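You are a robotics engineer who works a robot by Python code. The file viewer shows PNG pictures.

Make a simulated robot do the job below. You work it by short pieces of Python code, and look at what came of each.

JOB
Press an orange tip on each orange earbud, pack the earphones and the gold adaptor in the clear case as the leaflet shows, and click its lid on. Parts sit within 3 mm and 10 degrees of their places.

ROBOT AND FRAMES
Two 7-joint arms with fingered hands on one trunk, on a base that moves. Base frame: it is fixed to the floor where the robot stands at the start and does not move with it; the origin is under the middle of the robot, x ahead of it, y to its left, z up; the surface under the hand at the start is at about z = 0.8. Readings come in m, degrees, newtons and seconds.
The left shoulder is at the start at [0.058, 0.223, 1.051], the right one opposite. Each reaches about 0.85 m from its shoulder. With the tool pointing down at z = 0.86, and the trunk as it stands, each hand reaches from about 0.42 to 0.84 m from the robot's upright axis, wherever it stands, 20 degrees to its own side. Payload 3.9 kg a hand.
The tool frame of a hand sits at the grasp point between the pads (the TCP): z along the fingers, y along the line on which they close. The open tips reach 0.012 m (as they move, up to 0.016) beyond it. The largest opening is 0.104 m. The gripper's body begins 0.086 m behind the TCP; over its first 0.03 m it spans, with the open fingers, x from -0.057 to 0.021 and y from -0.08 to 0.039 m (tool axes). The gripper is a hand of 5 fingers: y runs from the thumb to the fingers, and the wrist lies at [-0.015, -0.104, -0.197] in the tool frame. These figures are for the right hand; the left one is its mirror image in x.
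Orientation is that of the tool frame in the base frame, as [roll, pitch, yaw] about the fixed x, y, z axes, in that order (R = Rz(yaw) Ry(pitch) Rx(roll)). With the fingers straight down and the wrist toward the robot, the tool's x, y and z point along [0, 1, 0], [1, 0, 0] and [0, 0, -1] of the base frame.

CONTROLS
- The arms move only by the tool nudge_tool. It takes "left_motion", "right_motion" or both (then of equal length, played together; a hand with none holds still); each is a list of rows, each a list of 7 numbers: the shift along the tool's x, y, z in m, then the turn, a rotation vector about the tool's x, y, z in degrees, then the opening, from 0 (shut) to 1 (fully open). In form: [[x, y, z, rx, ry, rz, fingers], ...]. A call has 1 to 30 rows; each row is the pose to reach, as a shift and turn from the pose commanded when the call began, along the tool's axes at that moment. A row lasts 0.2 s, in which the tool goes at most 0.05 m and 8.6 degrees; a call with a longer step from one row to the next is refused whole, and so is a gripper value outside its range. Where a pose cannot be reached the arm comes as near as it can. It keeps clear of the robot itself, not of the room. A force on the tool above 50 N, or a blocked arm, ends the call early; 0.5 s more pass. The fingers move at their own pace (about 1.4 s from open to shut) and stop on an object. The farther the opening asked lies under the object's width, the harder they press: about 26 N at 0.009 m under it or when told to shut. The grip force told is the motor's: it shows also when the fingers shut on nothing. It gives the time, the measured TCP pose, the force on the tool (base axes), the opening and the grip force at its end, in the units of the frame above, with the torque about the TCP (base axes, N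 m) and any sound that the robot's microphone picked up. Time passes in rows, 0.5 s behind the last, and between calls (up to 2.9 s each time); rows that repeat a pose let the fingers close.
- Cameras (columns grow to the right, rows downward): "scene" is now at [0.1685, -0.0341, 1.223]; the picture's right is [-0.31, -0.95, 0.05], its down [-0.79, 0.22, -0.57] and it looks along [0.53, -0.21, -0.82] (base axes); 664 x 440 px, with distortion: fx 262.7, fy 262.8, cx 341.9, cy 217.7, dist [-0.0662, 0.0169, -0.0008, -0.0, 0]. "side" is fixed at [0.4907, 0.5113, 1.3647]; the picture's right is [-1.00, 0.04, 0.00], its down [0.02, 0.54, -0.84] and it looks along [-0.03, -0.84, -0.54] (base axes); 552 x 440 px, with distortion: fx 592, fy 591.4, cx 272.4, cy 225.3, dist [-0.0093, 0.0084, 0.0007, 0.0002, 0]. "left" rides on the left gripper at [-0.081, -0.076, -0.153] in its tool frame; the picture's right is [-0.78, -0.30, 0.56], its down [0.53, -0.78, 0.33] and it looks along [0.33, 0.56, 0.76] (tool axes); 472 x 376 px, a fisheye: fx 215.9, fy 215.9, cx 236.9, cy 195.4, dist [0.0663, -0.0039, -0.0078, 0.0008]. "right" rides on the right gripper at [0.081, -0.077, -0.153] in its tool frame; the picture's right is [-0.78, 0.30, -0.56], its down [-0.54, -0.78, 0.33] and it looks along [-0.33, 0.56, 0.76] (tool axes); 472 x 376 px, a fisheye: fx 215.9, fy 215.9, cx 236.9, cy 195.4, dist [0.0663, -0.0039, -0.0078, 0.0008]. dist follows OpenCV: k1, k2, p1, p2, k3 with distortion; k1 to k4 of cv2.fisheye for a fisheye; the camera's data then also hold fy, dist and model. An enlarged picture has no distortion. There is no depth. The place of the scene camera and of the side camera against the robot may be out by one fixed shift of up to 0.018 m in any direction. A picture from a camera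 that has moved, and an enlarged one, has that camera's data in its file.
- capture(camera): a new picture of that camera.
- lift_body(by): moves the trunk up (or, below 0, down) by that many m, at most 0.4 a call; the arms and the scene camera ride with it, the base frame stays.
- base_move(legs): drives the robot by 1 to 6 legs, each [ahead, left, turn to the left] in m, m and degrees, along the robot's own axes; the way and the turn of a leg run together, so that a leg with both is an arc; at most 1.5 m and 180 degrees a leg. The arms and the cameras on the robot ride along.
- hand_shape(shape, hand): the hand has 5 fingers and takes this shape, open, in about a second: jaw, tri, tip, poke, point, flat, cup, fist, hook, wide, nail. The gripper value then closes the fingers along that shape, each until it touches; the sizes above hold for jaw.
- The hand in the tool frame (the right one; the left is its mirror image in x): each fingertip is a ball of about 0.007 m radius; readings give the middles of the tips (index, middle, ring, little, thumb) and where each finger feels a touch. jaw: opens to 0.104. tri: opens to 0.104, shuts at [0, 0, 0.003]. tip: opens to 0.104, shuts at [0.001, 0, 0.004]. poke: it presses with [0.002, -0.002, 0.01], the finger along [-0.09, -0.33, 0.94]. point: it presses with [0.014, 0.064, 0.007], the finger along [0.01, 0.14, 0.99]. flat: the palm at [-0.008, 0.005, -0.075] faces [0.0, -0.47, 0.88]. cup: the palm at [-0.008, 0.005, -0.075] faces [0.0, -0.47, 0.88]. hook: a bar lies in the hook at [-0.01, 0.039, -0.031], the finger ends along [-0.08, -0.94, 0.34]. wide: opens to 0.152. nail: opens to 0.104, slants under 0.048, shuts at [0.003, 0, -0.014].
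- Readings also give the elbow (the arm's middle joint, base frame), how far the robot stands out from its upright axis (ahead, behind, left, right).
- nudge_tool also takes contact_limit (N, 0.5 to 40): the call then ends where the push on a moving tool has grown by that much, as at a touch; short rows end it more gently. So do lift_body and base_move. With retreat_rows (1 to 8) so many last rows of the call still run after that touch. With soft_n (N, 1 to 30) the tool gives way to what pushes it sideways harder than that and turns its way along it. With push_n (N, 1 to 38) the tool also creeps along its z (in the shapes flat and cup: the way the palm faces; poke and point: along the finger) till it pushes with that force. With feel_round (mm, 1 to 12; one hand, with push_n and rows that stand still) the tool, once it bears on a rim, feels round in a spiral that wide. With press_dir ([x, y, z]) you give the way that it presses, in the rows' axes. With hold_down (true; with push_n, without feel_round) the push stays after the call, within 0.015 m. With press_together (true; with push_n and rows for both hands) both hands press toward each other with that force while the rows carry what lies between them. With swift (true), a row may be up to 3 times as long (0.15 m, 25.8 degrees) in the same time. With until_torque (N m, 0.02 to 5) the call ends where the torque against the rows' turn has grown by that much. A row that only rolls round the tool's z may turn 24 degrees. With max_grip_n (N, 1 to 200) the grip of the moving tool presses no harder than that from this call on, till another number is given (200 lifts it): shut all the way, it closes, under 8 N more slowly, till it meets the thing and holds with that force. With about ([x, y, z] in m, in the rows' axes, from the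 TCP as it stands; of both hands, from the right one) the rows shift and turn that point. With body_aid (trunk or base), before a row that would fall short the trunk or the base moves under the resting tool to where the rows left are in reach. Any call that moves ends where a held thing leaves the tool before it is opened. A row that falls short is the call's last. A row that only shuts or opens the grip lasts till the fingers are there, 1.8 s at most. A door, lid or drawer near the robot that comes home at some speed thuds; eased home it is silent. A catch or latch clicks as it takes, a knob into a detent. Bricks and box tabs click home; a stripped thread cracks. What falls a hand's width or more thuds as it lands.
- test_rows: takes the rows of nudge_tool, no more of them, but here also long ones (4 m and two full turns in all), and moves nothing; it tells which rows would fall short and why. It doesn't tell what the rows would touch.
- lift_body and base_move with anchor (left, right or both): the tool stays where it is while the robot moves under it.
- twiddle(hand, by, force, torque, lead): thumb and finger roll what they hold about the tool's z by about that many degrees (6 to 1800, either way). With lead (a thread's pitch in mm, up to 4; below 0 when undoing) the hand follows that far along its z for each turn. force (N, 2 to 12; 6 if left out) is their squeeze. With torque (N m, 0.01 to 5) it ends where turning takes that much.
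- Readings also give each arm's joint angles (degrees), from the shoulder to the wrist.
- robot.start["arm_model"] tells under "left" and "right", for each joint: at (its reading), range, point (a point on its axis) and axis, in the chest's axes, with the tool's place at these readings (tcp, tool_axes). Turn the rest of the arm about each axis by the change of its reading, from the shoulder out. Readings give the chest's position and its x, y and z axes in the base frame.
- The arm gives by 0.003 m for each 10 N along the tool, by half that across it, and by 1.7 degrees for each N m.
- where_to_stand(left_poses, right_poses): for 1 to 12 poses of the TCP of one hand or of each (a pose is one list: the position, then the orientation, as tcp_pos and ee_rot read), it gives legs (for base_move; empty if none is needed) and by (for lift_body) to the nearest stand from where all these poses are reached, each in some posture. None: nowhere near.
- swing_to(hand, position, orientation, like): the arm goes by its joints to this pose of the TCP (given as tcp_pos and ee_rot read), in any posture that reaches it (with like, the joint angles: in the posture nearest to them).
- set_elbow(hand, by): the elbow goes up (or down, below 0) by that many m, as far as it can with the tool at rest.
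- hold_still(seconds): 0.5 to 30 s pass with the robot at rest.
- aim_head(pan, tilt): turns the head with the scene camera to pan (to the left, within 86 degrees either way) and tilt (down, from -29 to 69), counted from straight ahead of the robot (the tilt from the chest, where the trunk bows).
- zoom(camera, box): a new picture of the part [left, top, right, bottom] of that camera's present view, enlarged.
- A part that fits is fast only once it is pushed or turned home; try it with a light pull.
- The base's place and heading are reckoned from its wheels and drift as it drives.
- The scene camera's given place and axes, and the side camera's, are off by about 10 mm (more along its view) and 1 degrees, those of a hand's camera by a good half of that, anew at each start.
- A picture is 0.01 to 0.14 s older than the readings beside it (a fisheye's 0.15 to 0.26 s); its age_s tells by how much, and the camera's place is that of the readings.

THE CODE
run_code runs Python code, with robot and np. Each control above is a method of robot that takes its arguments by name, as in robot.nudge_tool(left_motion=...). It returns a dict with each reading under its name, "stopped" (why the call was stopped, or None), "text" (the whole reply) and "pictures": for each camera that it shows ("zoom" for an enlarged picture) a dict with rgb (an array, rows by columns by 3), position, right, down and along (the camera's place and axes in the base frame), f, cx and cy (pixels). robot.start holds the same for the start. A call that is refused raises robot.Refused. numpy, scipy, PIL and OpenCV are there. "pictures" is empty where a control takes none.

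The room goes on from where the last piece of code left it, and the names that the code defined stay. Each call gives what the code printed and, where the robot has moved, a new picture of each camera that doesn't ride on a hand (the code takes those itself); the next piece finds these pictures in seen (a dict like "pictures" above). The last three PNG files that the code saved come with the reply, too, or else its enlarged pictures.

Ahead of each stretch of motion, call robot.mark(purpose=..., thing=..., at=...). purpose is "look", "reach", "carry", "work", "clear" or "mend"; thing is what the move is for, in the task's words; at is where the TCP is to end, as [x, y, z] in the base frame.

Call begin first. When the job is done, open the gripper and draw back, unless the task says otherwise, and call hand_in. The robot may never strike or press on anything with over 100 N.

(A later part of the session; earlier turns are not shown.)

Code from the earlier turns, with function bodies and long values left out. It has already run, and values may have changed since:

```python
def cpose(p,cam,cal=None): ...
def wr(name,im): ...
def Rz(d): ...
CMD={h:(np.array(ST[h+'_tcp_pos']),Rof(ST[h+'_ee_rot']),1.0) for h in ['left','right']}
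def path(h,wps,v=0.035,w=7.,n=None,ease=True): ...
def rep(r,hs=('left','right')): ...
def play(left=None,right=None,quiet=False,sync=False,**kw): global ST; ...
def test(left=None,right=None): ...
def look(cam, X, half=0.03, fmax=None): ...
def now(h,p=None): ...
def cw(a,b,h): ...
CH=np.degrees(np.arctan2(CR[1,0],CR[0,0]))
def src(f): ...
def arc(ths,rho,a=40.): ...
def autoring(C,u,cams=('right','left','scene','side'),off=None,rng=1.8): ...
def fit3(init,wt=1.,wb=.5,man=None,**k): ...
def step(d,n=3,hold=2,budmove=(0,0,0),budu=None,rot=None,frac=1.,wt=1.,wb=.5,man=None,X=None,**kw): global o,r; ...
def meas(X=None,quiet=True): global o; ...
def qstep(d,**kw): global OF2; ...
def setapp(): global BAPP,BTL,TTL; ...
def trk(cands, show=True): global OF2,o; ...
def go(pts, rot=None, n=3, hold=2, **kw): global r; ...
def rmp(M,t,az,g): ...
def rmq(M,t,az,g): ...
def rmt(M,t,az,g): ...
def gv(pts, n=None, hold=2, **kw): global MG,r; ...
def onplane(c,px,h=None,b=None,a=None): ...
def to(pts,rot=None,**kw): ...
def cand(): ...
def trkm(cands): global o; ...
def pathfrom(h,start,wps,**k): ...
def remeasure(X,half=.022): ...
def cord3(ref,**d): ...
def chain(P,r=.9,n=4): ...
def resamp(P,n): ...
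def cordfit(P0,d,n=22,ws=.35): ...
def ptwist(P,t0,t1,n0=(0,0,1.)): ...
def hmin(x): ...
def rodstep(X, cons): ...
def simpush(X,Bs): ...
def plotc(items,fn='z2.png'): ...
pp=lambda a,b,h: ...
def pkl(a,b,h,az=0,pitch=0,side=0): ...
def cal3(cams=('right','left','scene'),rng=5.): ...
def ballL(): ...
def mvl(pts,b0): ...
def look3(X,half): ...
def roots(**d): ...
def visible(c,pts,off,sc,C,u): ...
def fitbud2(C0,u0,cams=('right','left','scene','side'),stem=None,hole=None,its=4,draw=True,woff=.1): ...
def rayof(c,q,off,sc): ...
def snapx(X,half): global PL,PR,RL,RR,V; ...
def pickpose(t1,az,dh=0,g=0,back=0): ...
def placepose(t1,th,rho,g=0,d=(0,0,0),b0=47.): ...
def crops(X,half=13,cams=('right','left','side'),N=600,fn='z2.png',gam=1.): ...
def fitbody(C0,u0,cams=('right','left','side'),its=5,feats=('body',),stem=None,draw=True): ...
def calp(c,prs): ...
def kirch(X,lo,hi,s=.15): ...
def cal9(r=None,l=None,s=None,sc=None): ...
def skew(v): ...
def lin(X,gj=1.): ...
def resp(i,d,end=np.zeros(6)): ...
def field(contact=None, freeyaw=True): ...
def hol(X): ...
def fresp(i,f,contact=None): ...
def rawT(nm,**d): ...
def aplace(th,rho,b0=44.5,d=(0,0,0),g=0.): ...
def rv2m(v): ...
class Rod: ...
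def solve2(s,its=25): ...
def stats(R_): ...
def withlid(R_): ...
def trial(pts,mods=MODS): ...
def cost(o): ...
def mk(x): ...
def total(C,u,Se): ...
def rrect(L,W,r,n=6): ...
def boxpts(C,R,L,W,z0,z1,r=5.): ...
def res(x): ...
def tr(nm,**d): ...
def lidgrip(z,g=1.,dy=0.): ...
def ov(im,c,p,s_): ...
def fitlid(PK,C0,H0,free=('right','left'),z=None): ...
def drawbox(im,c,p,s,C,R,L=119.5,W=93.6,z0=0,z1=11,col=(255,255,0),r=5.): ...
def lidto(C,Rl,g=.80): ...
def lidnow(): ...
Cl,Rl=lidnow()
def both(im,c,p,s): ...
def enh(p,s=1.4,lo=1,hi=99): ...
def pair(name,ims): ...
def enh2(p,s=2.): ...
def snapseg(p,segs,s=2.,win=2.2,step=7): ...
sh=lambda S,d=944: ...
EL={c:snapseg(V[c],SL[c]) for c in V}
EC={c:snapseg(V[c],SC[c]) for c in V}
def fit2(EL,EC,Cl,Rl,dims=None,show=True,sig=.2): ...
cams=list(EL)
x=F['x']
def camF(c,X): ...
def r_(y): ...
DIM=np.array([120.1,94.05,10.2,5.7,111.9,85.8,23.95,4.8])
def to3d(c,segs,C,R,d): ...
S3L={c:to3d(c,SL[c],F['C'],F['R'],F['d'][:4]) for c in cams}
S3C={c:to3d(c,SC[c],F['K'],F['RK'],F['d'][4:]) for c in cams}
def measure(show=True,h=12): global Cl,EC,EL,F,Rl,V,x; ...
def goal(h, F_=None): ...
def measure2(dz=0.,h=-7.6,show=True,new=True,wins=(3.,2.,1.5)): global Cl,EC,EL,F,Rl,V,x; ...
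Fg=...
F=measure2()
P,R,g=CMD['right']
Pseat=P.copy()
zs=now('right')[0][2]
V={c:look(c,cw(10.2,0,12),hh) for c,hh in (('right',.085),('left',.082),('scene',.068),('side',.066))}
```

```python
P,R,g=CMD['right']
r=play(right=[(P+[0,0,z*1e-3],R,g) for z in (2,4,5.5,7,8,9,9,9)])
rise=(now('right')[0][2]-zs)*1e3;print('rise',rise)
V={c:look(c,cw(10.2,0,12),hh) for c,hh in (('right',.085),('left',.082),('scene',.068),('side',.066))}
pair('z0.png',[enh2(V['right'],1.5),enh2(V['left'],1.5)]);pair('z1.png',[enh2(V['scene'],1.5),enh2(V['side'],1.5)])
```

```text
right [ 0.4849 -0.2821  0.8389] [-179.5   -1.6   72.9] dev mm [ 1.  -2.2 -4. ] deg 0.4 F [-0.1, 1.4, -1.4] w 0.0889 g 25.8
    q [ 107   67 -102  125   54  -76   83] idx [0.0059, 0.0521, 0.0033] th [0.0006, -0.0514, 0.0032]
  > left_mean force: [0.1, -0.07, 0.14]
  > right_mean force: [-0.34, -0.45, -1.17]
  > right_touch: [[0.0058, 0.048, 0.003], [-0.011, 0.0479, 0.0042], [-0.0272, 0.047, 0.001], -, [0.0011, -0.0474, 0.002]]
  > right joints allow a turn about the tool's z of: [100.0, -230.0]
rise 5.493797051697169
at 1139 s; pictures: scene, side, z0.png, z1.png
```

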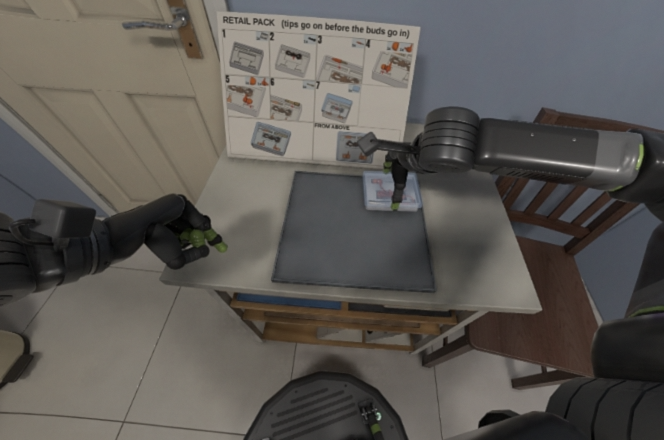

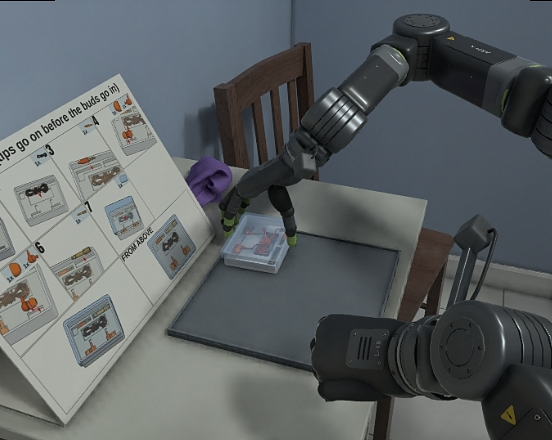

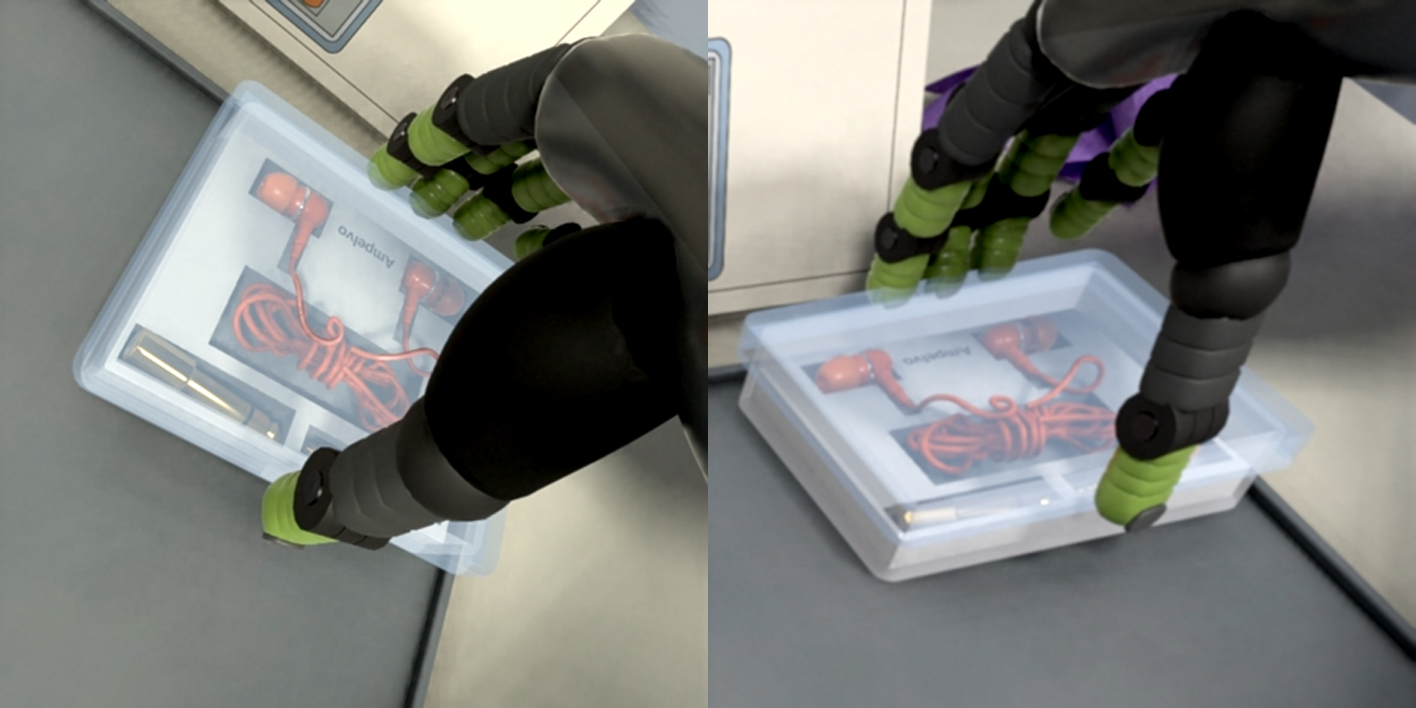

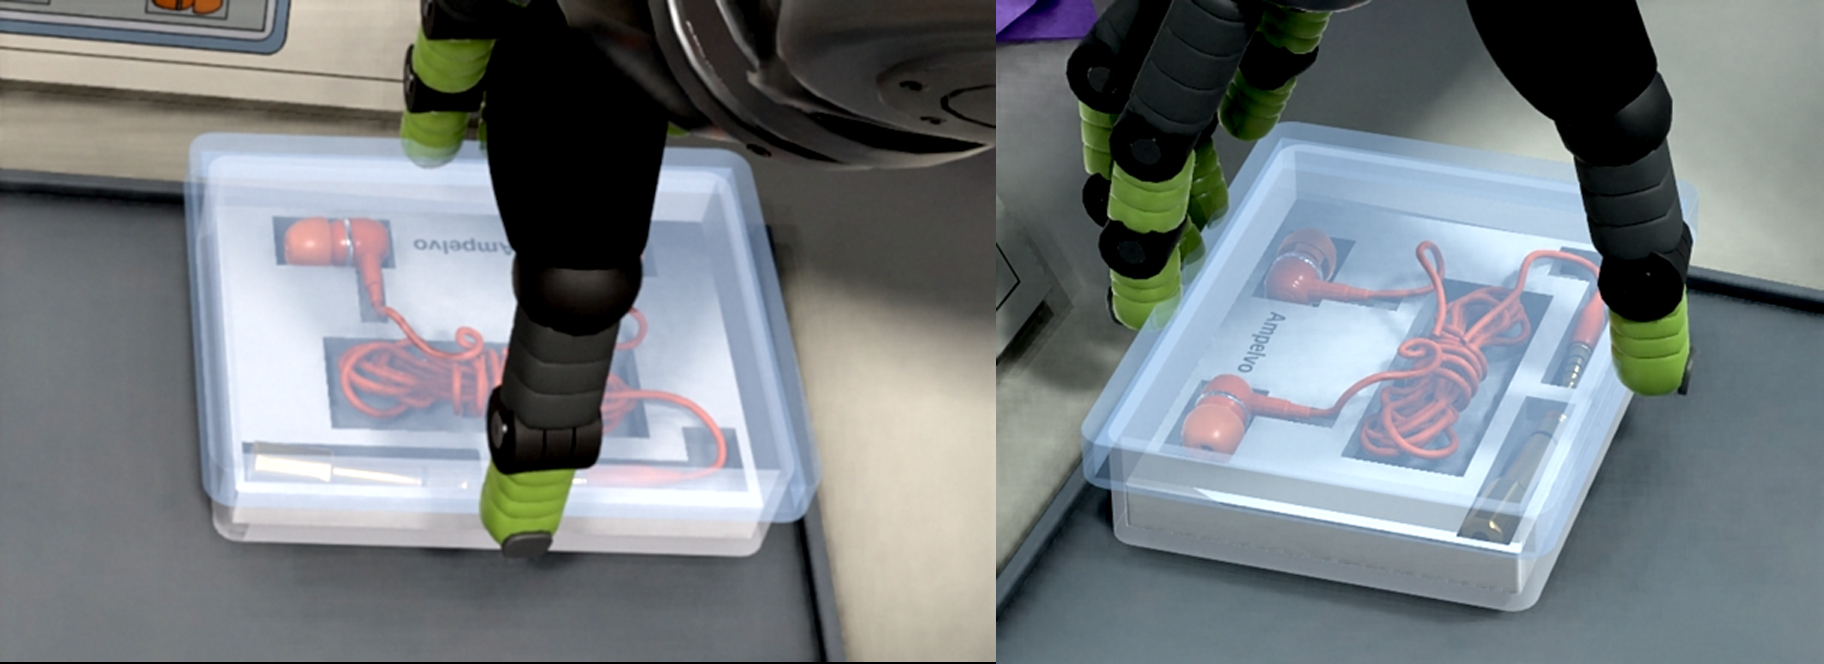

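```python
P,R,g=CMD['right']
robot.mark(purpose='carry',thing='closed case',at=list(map(float,Pseat+[0,0,.002])))
r=play(right=[(P-[0,0,z*1e-3],R,g) for z in (1.2,2.4,3.4,4.2,4.9,5.5,6,6,6)],contact_limit=3)
print('rise',(now('right')[0][2]-zs)*1e3)
F=measure2()
```

```text
right [ 0.4826 -0.2801  0.8353] [-179.6   -1.6   72.9] dev mm [0. 0. 0.] deg 0.0 F [-0.9, -0.1, 1.3] w 0.0886 g 26.3
    q [ 106   67 -102  126   53  -75   83] idx [0.0059, 0.0521, 0.0033] th [0.0006, -0.0514, 0.0032]
  > right_touch: [[0.0056, 0.0479, 0.0018], [-0.0106, 0.0481, 0.0037], [-0.0281, 0.0469, 0.0001], -, [0.0014, -0.0461, 0.0019]]
  > right joints allow a turn about the tool's z of: [100.0, -230.0]
  > stopped in row 8 (right hand): the force on the tool changed by as much as was asked; the commanded pose now lies on the row's line, as far along as the tool got
STOPPED stopped in row 8 (right hand): the force on the tool changed by as much as was asked; the commanded pose now lies on the row's line, as far along as the tool got
rise 1.7229078061097303
rms 1.34 dims [120.1   94.05  10.2    5.7  111.9   85.8   23.95   4.8 ] case [-0.63  0.82 -1.25] cams [ 0.1  1.2 -0.2  0.3  0.2 -3.4 -0.4  0.1 -0.3 -1.4 -0.1 -0.1 -1.6 -0.4 -0.3 -0.1]
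lid bottom centre rel. rim centre (a,b,h) [ 0.   -0.03 -7.74] rot (a,b,z) [-0.03 -0.15  0.12] shift vs kin [-1.23 -0.81 -0.14 -0.03 -0.15 -0.66]
rms 0.75 dims [120.1   94.05  10.2    5.7  111.89  85.8   23.96   4.81] case [-0.31  0.91 -1.35] cams [ 0.1  1.5 -0.3  0.4  0.5 -3.3 -0.4  0.3 -0.2 -1.2 -0.1  0.  -1.4 -0.5 -0.3 -0. ]
lid bottom centre rel. rim centre (a,b,h) [ 0.01 -0.07 -7.78] rot (a,b,z) [ 0.12 -0.06  0.16] shift vs kin [-0.91 -0.76 -0.17  0.12 -0.07 -0.72]
rms 0.74 dims [120.1   94.05  10.2    5.7  111.89  85.8   23.96   4.81] case [-0.26  1.02 -1.35] cams [ 0.1  1.6 -0.3  0.4  0.7 -3.3 -0.4  0.3 -0.1 -1.2 -0.1  0.  -1.3 -0.5 -0.4 -0.1]
lid bottom centre rel. rim centre (a,b,h) [-0.   -0.06 -7.76] rot (a,b,z) [ 0.12 -0.06  0.16] shift vs kin [-0.87 -0.64 -0.16  0.12 -0.06 -0.71]
at 1142 s; pictures: scene, side, z0.png, z1.png
```

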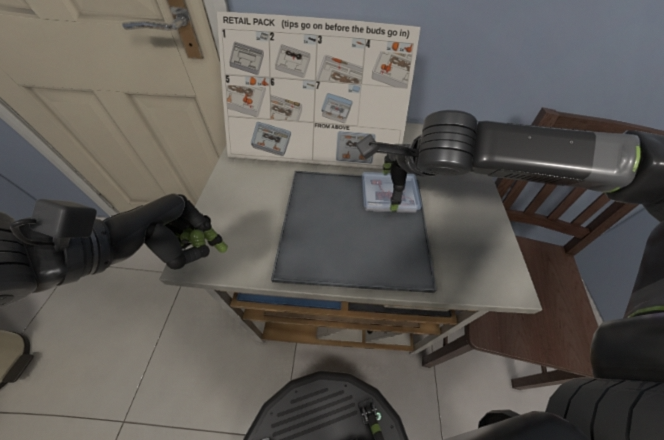

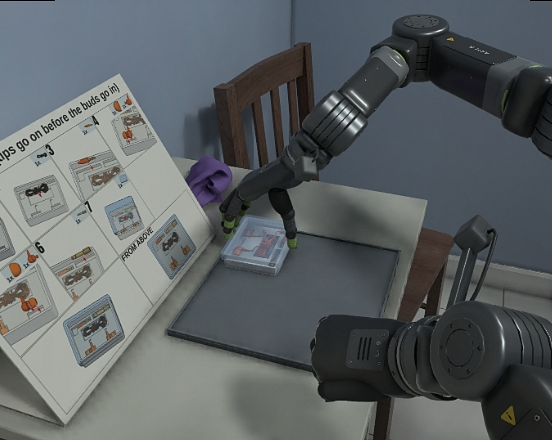

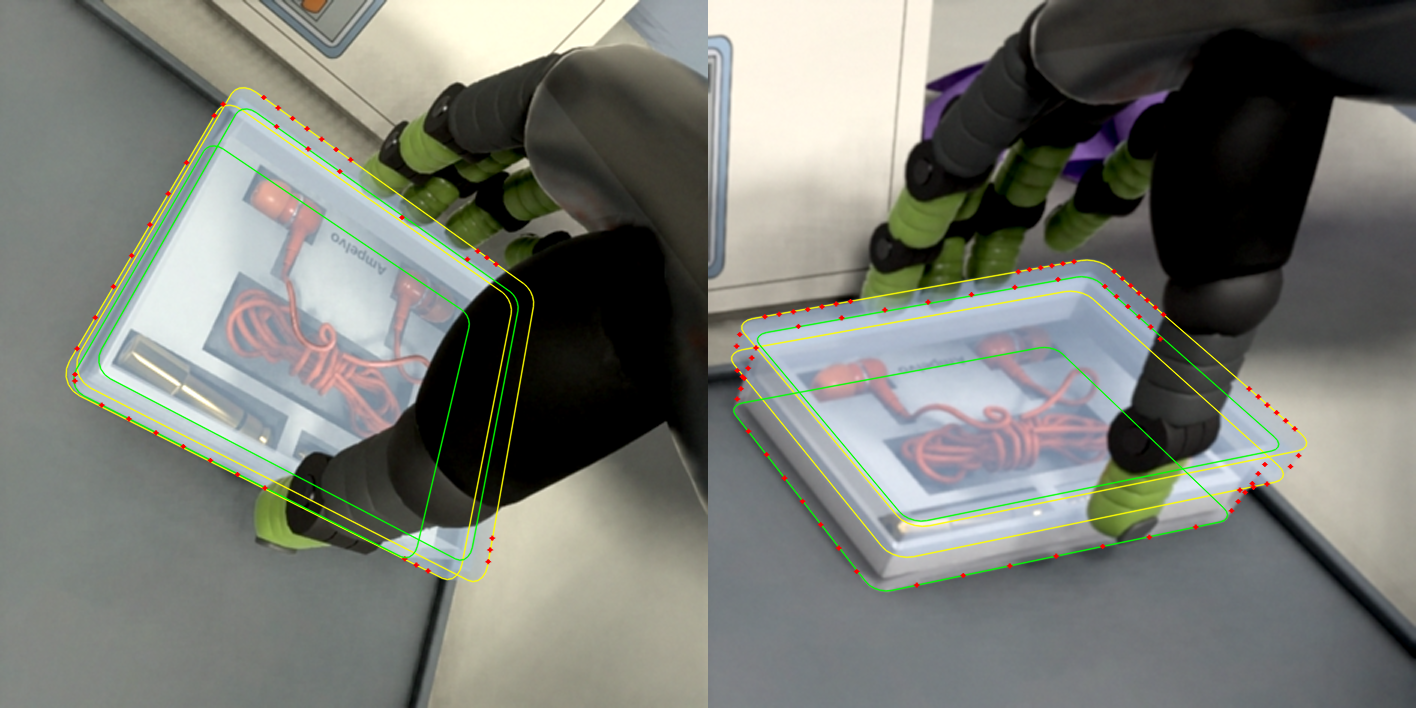

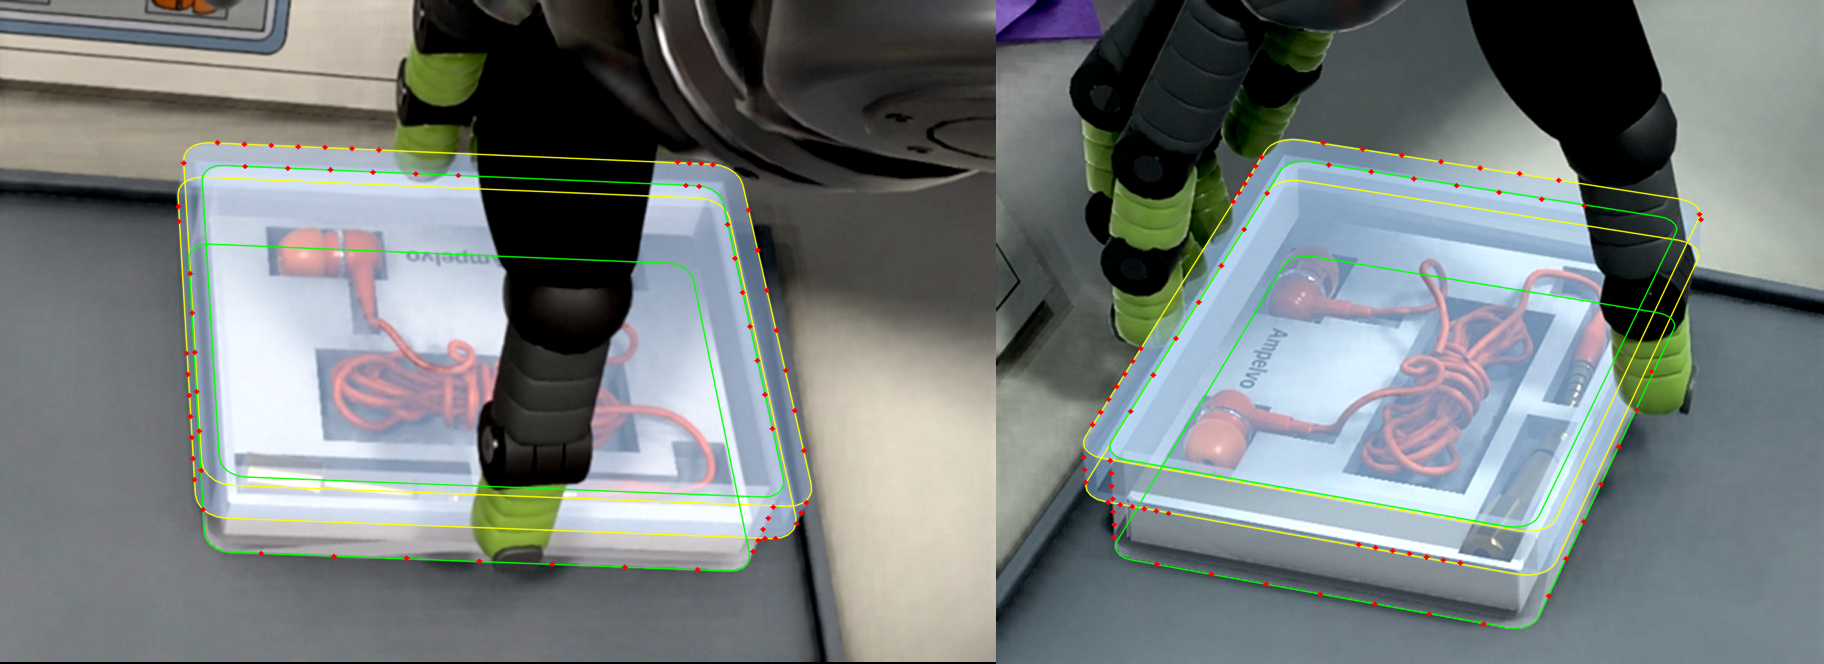

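```python
P,R,g=CMD['right']
Pend=cw(-45,-45,105)
robot.mark(purpose='clear',thing='closed case',at=list(map(float,Pend)))
op=[(P,R,.90),(P,R,1.),(P+[0,0,.002],R,1.)]
CMDs=CMD['right'];CMD['right']=op[-1]
up=path('right',[(P+[0,0,.028],R,1.),(P+(Pend-P)*[.35,.35,.68],R,1.),(Pend,R,1.)],v=.018)
CMD['right']=CMDs
test(right=op+up)
r=play(right=op+up+[up[-1]]*2)
V={c:look(c,cw(10.2,0,8),hh) for c,hh in (('right',.075),('left',.078),('scene',.062),('side',.062))}
pair('z0.png',[enh2(V['right'],1.8),enh2(V['left'],1.8)]);pair('z1.png',[enh2(V['scene'],1.5),enh2(V['side'],1.5)])
```

```text
every row is in reach
right fingertips at the last pose, as now bent (base frame): [[0.469, -0.319, 0.921], [0.464, -0.335, 0.92], [0.459, -0.351, 0.924], [0.449, -0.363, 0.938], [0.369, -0.293, 0.922]]
right [ 0.4178 -0.3098  0.9257] [-179.5   -1.6   72.9] dev mm [ 0.9 -0.5  0.5] deg 0.1 F [-0.6, 0.6, -0.1] w 0.1026 g 0.1
    q [117  79 -92 136  69 -86  74] idx [0.0058, 0.0545, 0.0038] th [0.0001, -0.0599, 0.0021]
  > left_mean force: [-0.43, 0.01, -0.21]
  > right_mean force: [-0.18, -0.42, 0.11]
  > right joints allow a turn about the tool's z of: [100.0, -230.0]
at 1145 s; pictures: scene, side, z0.png, z1.png
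```

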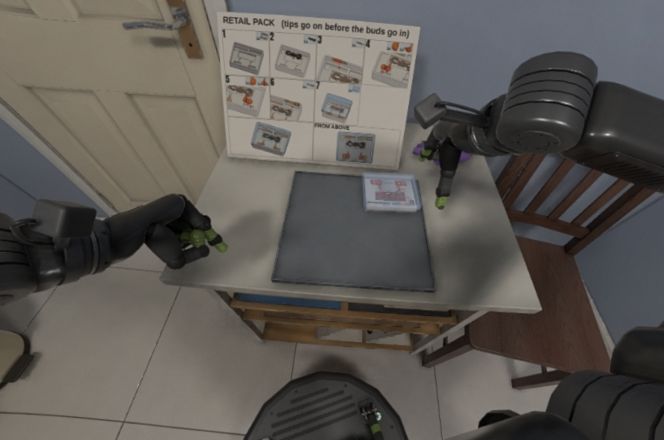

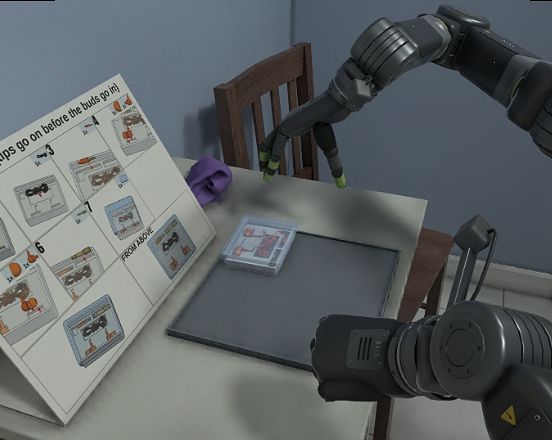

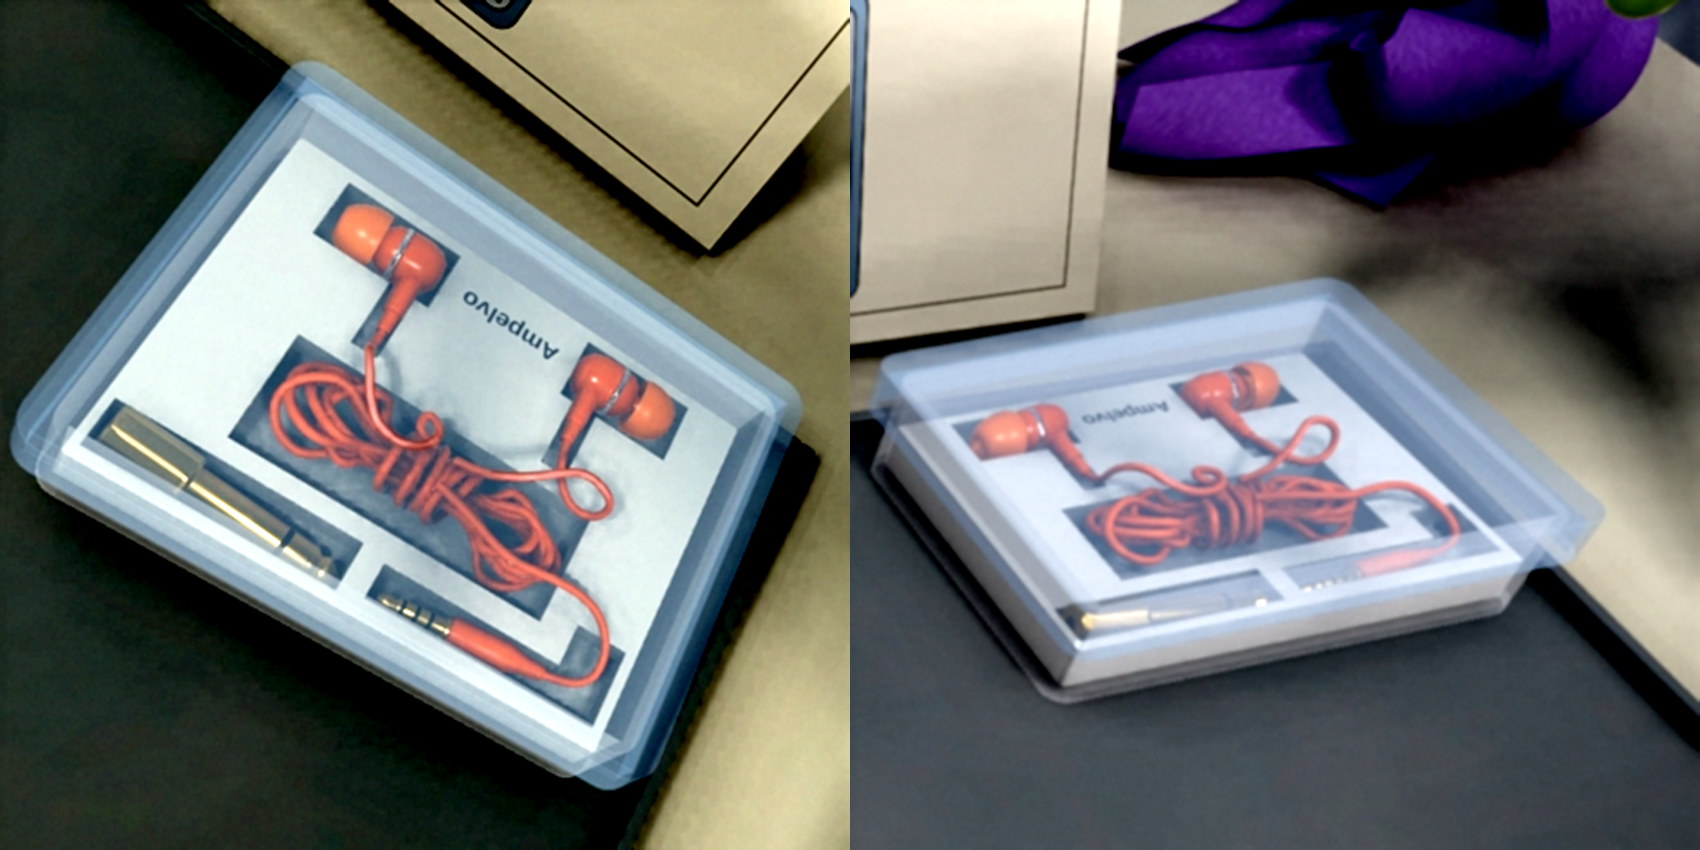

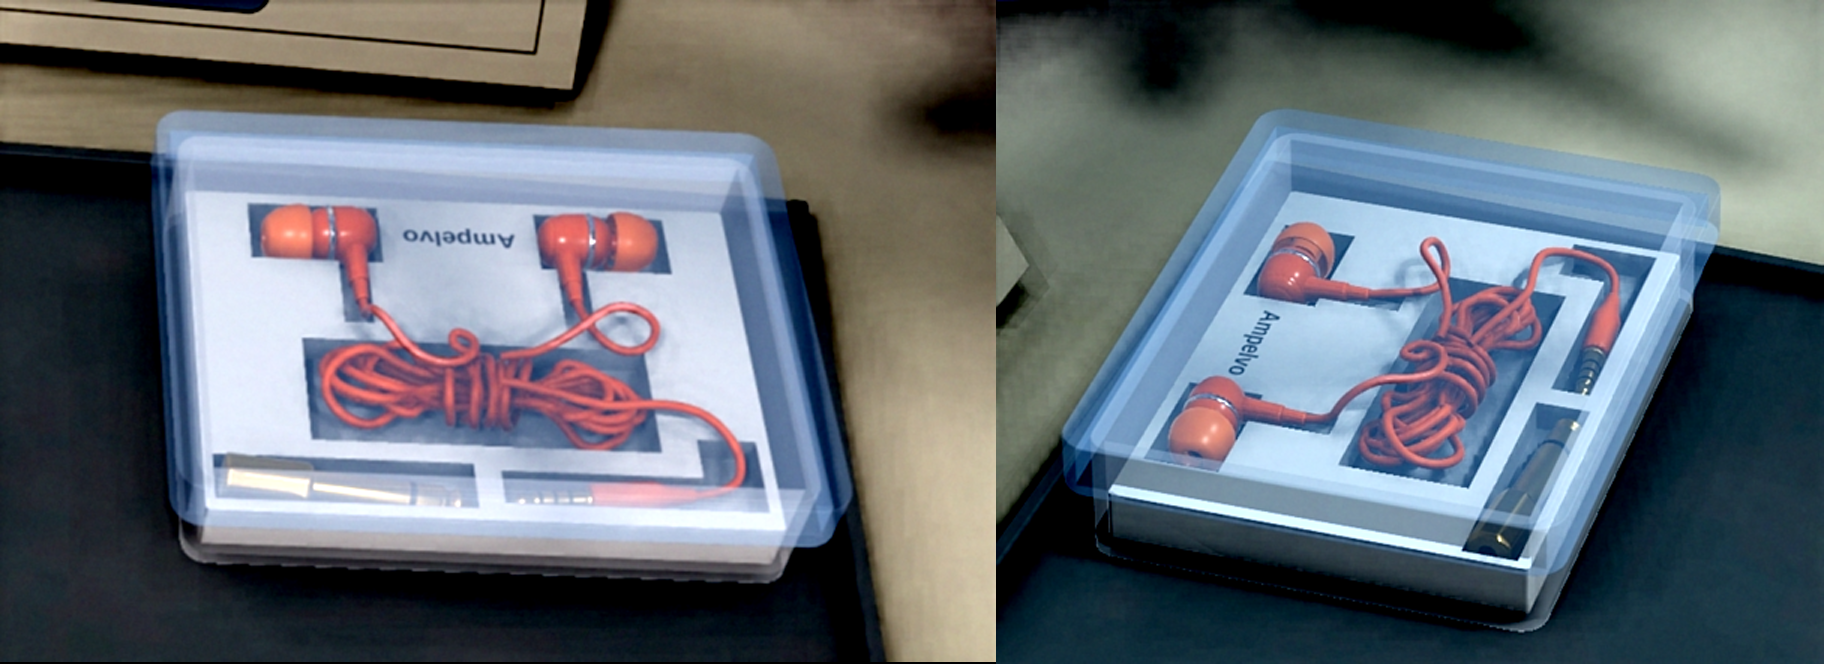

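```python
robot.mark(purpose='clear',thing='left hand, empty',at=list(map(float,CMD['left'][0])))
r=robot.hand_shape(shape='jaw',hand='left');ST=r;CMD['left']=(CMD['left'][0],CMD['left'][1],1.);rep(r)
F=measure2(show=False)
A=[look('right',cw(34,s*27,1),.022) for s in (1,-1)];B=[look('side',cw(34,s*27,1),.02) for s in (1,-1)]
pair('z0.png',[enh(a,1.5) for a in A]);pair('z1.png',[enh(b,1.4) for b in B])
z=robot.zoom(camera='scene',box=[305,118,405,170])['pictures']['zoom'];wr('z2.png',enh(z,1.6))
```

```text
left [0.3883 0.0535 0.9051] [179.7  35.   73.7] dev mm [0.5 0.2 0.2] deg 0.2 F [0.2, 0.2, 0.0] w 0.0967 g 0.1
    q [ 93  59 -82 138  65 -51  82] idx [-0.0053, 0.0551, 0.0033] th [-0.0003, -0.0559, 0.0033]
right [ 0.4178 -0.3098  0.9255] [-179.4   -1.6   72.9] dev mm [ 0.9 -0.5  0.3] deg 0.2 F [0.7, -0.4, -0.1] w 0.1026 g 0.0
    q [117  79 -92 136  69 -86  74] idx [0.0058, 0.0545, 0.0038] th [0.0001, -0.0599, 0.0021]
rms 0.69 dims [120.11  94.05  10.2    5.7  111.9   85.79  23.95   4.8 ] case [ 1.29  1.18 -1.13] cams [-0.5  1.4  0.   0.5  1.7 -2.  -0.2  0.4  0.5  0.  -0.   0.2  0.4 -0.3 -0.1 -0.1]
lid bottom centre rel. rim centre (a,b,h) [-0.04  0.01 -7.69] rot (a,b,z) [-0.05 -0.12  0.15] shift vs kin [ 0.65 -0.41 -0.09 -0.05 -0.12 -0.51]
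rms 0.82 dims [120.1   94.05  10.2    5.7  111.9   85.81  23.95   4.8 ] case [-0.71 -0.19 -1.43] cams [-0.4 -0.6 -0.1 -0.2 -1.2 -3.1 -0.4  0.1 -1.3 -1.5 -0.2 -0.  -1.9  0.1 -0.4  0.1]
lid bottom centre rel. rim centre (a,b,h) [ 0.11 -0.17 -7.77] rot (a,b,z) [ 0.08 -0.13  0.18] shift vs kin [-1.2  -1.97 -0.16  0.08 -0.13 -0.79]
rms 0.57 dims [120.1   94.05  10.2    5.7  111.89  85.8   23.95   4.8 ] case [-0.03  0.94 -1.32] cams [ 0.2  0.5 -0.1 -0.   0.5 -2.9 -0.4  0.2  0.  -1.  -0.1  0.1 -1.  -0.4 -0.3 -0.1]
lid bottom centre rel. rim centre (a,b,h) [-0.02 -0.02 -7.61] rot (a,b,z) [ 0.09 -0.04  0.17] shift vs kin [-0.65 -0.68 -0.    0.09 -0.05 -0.68]
at 1151 s; pictures: scene, side, z0.png, z1.png, z2.png
```

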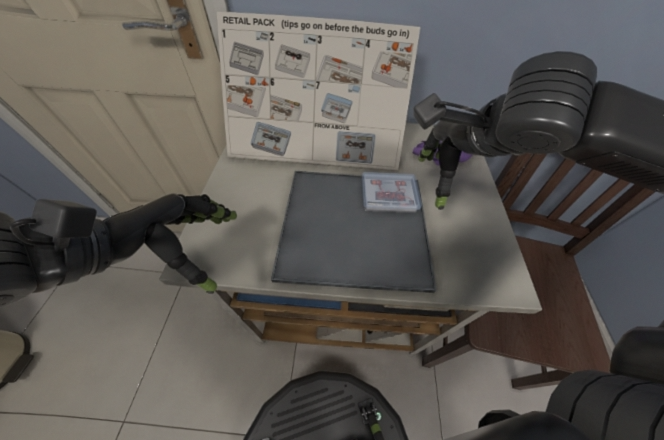

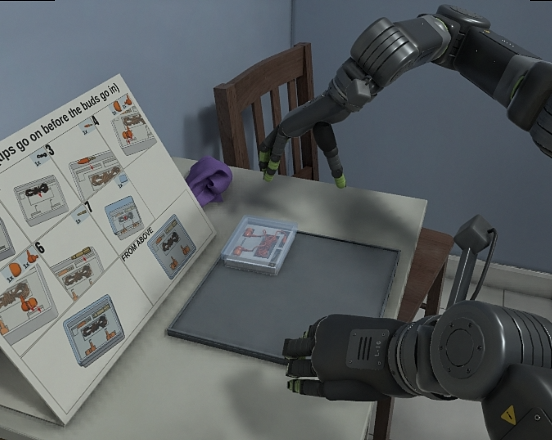

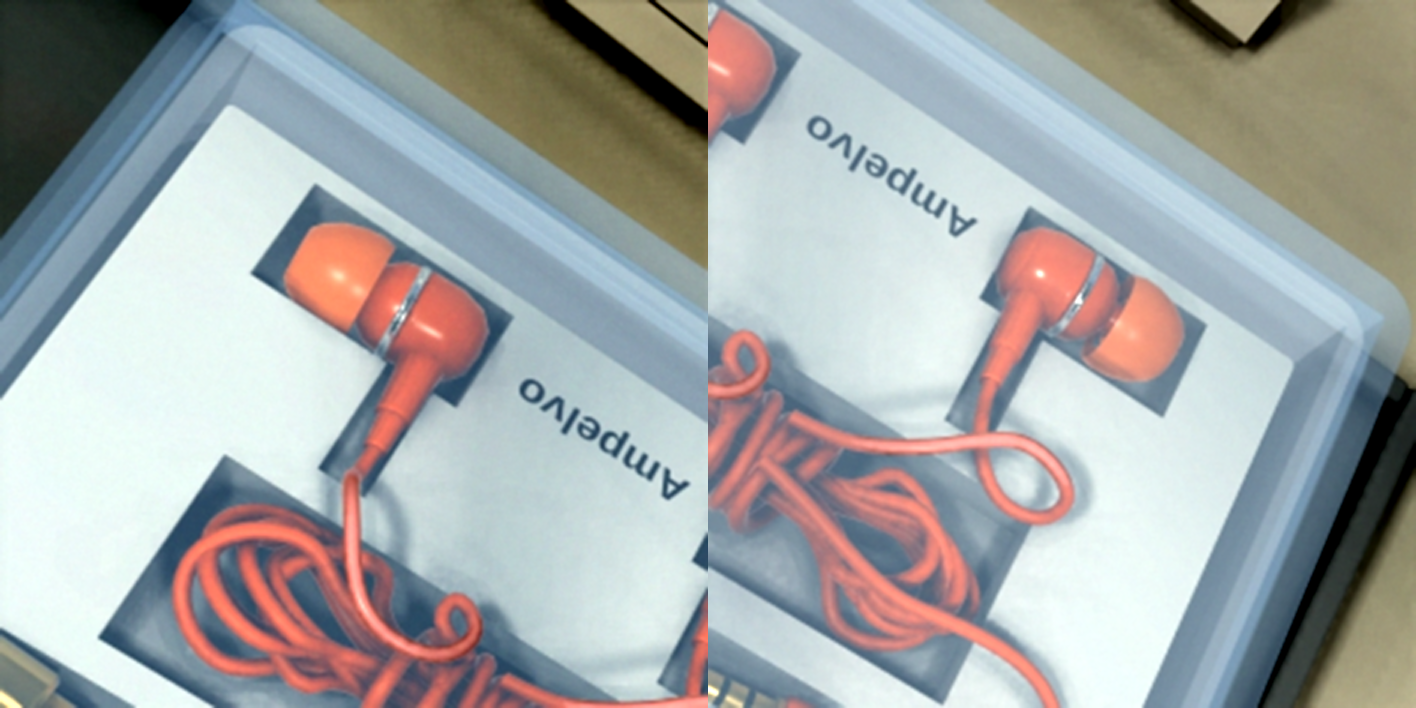

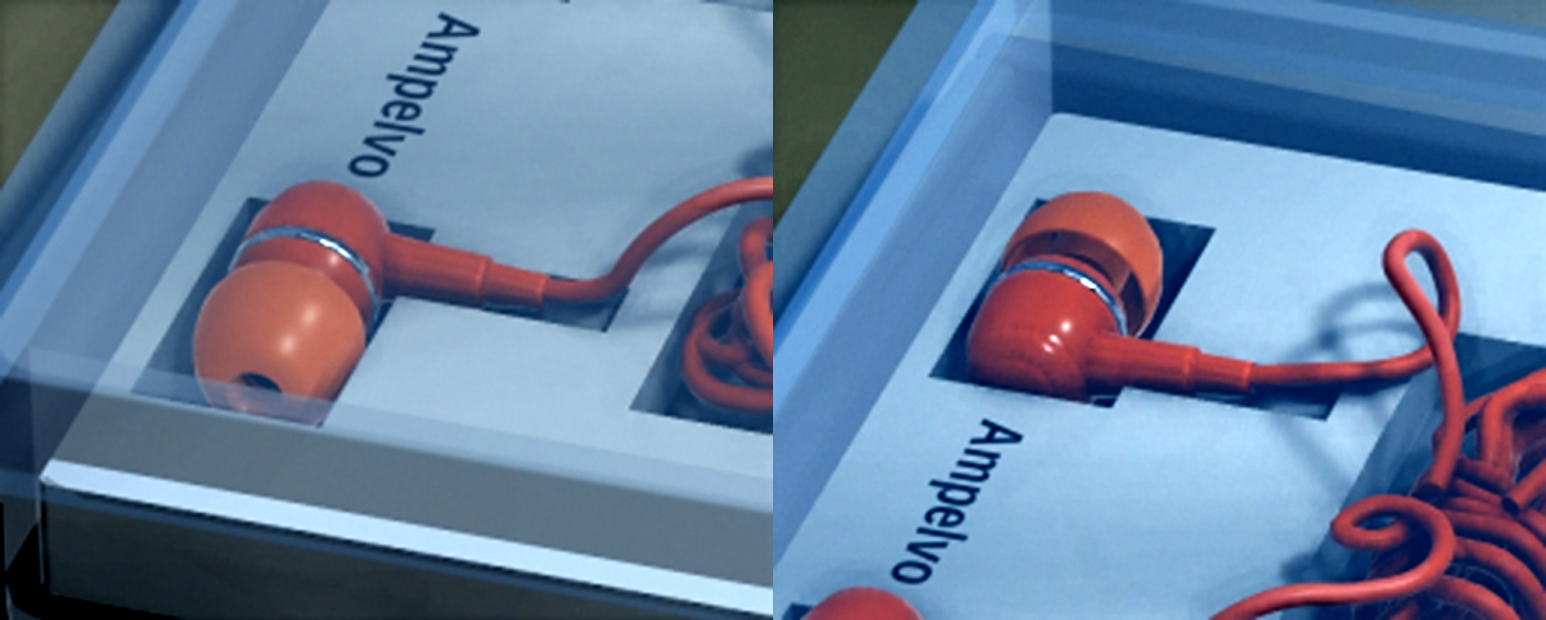

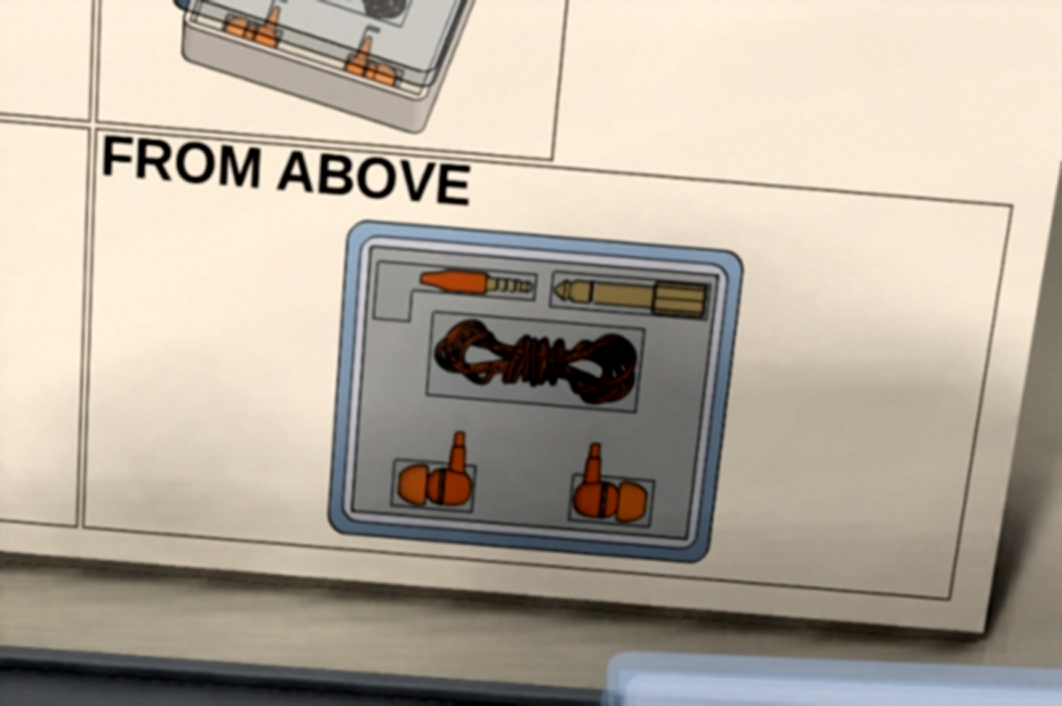

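```python
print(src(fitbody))
# stem ends and stem roots, picked in the last pictures (right camera x1.5, side camera x1.4)
def ray(c,p,uv,s):
    o,R=cpose(p,c);u=(np.array(uv,float)+.5)/s-.5;d=R@np.array([(u[0]-p['cx'])/p['f'],(u[1]-p['cy'])/p['f'],1]);return o,d/np.linalg.norm(d)
def tri2(rs):
    M=sum(np.eye(3)-np.outer(d,d) for o,d in rs);return np.linalg.solve(M,sum((np.eye(3)-np.outer(d,d))@o for o,d in rs))
Rk=Rz(CH+F['x'][8])
for nm,i,ox,os,pts in (('bud at +b',0,0,0,dict(ring=((398,314),(302,275)),root=((422,372),(388,262)),end=((376,447),(544,292)))),('bud at -b',1,708,773,dict(ring=((1082,297),(1052,312)),root=((1026,305),(1092,355)),end=((990,381),(1253,376))))):
    X={k:tri2([ray('right',A[i],(a[0]-ox,a[1]),1.5),ray('side',B[i],(b[0]-os,b[1]),1.4)]) for k,(a,b) in pts.items()}
    u=Rk.T@(X['end']-X['root']);u/=np.linalg.norm(u)
    print(nm,'stem yaw %.1f elev %.1f'%(np.degrees(np.arctan2(-u[1],-u[0])),np.degrees(np.arcsin(u[2]))))
```

```text
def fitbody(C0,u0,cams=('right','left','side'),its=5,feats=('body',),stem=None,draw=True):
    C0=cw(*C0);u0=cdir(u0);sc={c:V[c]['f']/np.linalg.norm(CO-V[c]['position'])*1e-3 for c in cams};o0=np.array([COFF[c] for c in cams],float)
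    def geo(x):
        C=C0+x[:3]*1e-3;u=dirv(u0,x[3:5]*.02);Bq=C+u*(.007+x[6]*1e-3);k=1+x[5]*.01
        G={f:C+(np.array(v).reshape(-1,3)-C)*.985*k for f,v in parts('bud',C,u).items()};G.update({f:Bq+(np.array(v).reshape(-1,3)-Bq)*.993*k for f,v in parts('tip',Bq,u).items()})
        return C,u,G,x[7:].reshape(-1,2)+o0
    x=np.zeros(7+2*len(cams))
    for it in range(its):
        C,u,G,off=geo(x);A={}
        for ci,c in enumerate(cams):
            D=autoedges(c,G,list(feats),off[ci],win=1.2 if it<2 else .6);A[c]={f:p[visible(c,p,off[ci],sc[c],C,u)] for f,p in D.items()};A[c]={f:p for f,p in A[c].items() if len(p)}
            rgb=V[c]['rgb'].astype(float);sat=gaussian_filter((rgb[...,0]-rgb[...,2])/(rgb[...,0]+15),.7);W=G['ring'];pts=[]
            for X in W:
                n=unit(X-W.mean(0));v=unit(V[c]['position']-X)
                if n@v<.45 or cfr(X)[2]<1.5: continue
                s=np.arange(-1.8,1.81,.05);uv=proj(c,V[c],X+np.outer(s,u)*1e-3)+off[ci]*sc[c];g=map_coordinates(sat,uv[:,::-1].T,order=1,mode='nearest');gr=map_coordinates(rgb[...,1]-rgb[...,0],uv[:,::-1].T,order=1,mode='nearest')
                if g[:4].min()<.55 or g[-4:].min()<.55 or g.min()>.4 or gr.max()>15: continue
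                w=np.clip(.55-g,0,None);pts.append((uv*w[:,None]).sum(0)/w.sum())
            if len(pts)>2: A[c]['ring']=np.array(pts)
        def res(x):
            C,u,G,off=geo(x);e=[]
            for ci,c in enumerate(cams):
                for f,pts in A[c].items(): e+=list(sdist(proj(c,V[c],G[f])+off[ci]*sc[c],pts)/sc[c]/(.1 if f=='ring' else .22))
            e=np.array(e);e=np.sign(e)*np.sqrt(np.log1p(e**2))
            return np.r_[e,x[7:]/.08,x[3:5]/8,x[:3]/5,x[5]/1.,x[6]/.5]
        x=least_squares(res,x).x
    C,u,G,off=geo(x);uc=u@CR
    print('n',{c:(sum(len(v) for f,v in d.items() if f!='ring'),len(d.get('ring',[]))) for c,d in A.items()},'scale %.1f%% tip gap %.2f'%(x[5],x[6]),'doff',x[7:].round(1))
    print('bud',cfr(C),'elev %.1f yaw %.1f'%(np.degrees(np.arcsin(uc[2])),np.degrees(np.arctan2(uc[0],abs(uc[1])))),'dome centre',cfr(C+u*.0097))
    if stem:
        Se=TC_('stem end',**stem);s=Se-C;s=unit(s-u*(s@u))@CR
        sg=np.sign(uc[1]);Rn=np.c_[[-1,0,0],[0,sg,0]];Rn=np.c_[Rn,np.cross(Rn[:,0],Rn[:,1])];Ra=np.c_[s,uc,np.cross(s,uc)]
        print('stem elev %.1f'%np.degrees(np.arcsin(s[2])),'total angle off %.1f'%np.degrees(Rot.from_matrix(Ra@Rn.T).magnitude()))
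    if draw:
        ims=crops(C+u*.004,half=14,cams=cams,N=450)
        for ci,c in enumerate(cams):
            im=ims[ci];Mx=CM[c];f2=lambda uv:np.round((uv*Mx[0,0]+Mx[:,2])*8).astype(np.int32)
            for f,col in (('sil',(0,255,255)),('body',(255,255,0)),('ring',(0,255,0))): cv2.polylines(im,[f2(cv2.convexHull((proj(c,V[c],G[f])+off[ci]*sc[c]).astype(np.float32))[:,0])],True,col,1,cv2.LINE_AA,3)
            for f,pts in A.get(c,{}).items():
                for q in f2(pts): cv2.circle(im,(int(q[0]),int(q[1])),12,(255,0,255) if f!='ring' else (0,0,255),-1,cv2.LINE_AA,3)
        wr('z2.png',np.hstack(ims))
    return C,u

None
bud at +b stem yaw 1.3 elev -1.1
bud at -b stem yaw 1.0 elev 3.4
at 1151 s; pictures: none, as the robot has not moved
```

Request:
hand_in()

```text
Handed in.
```

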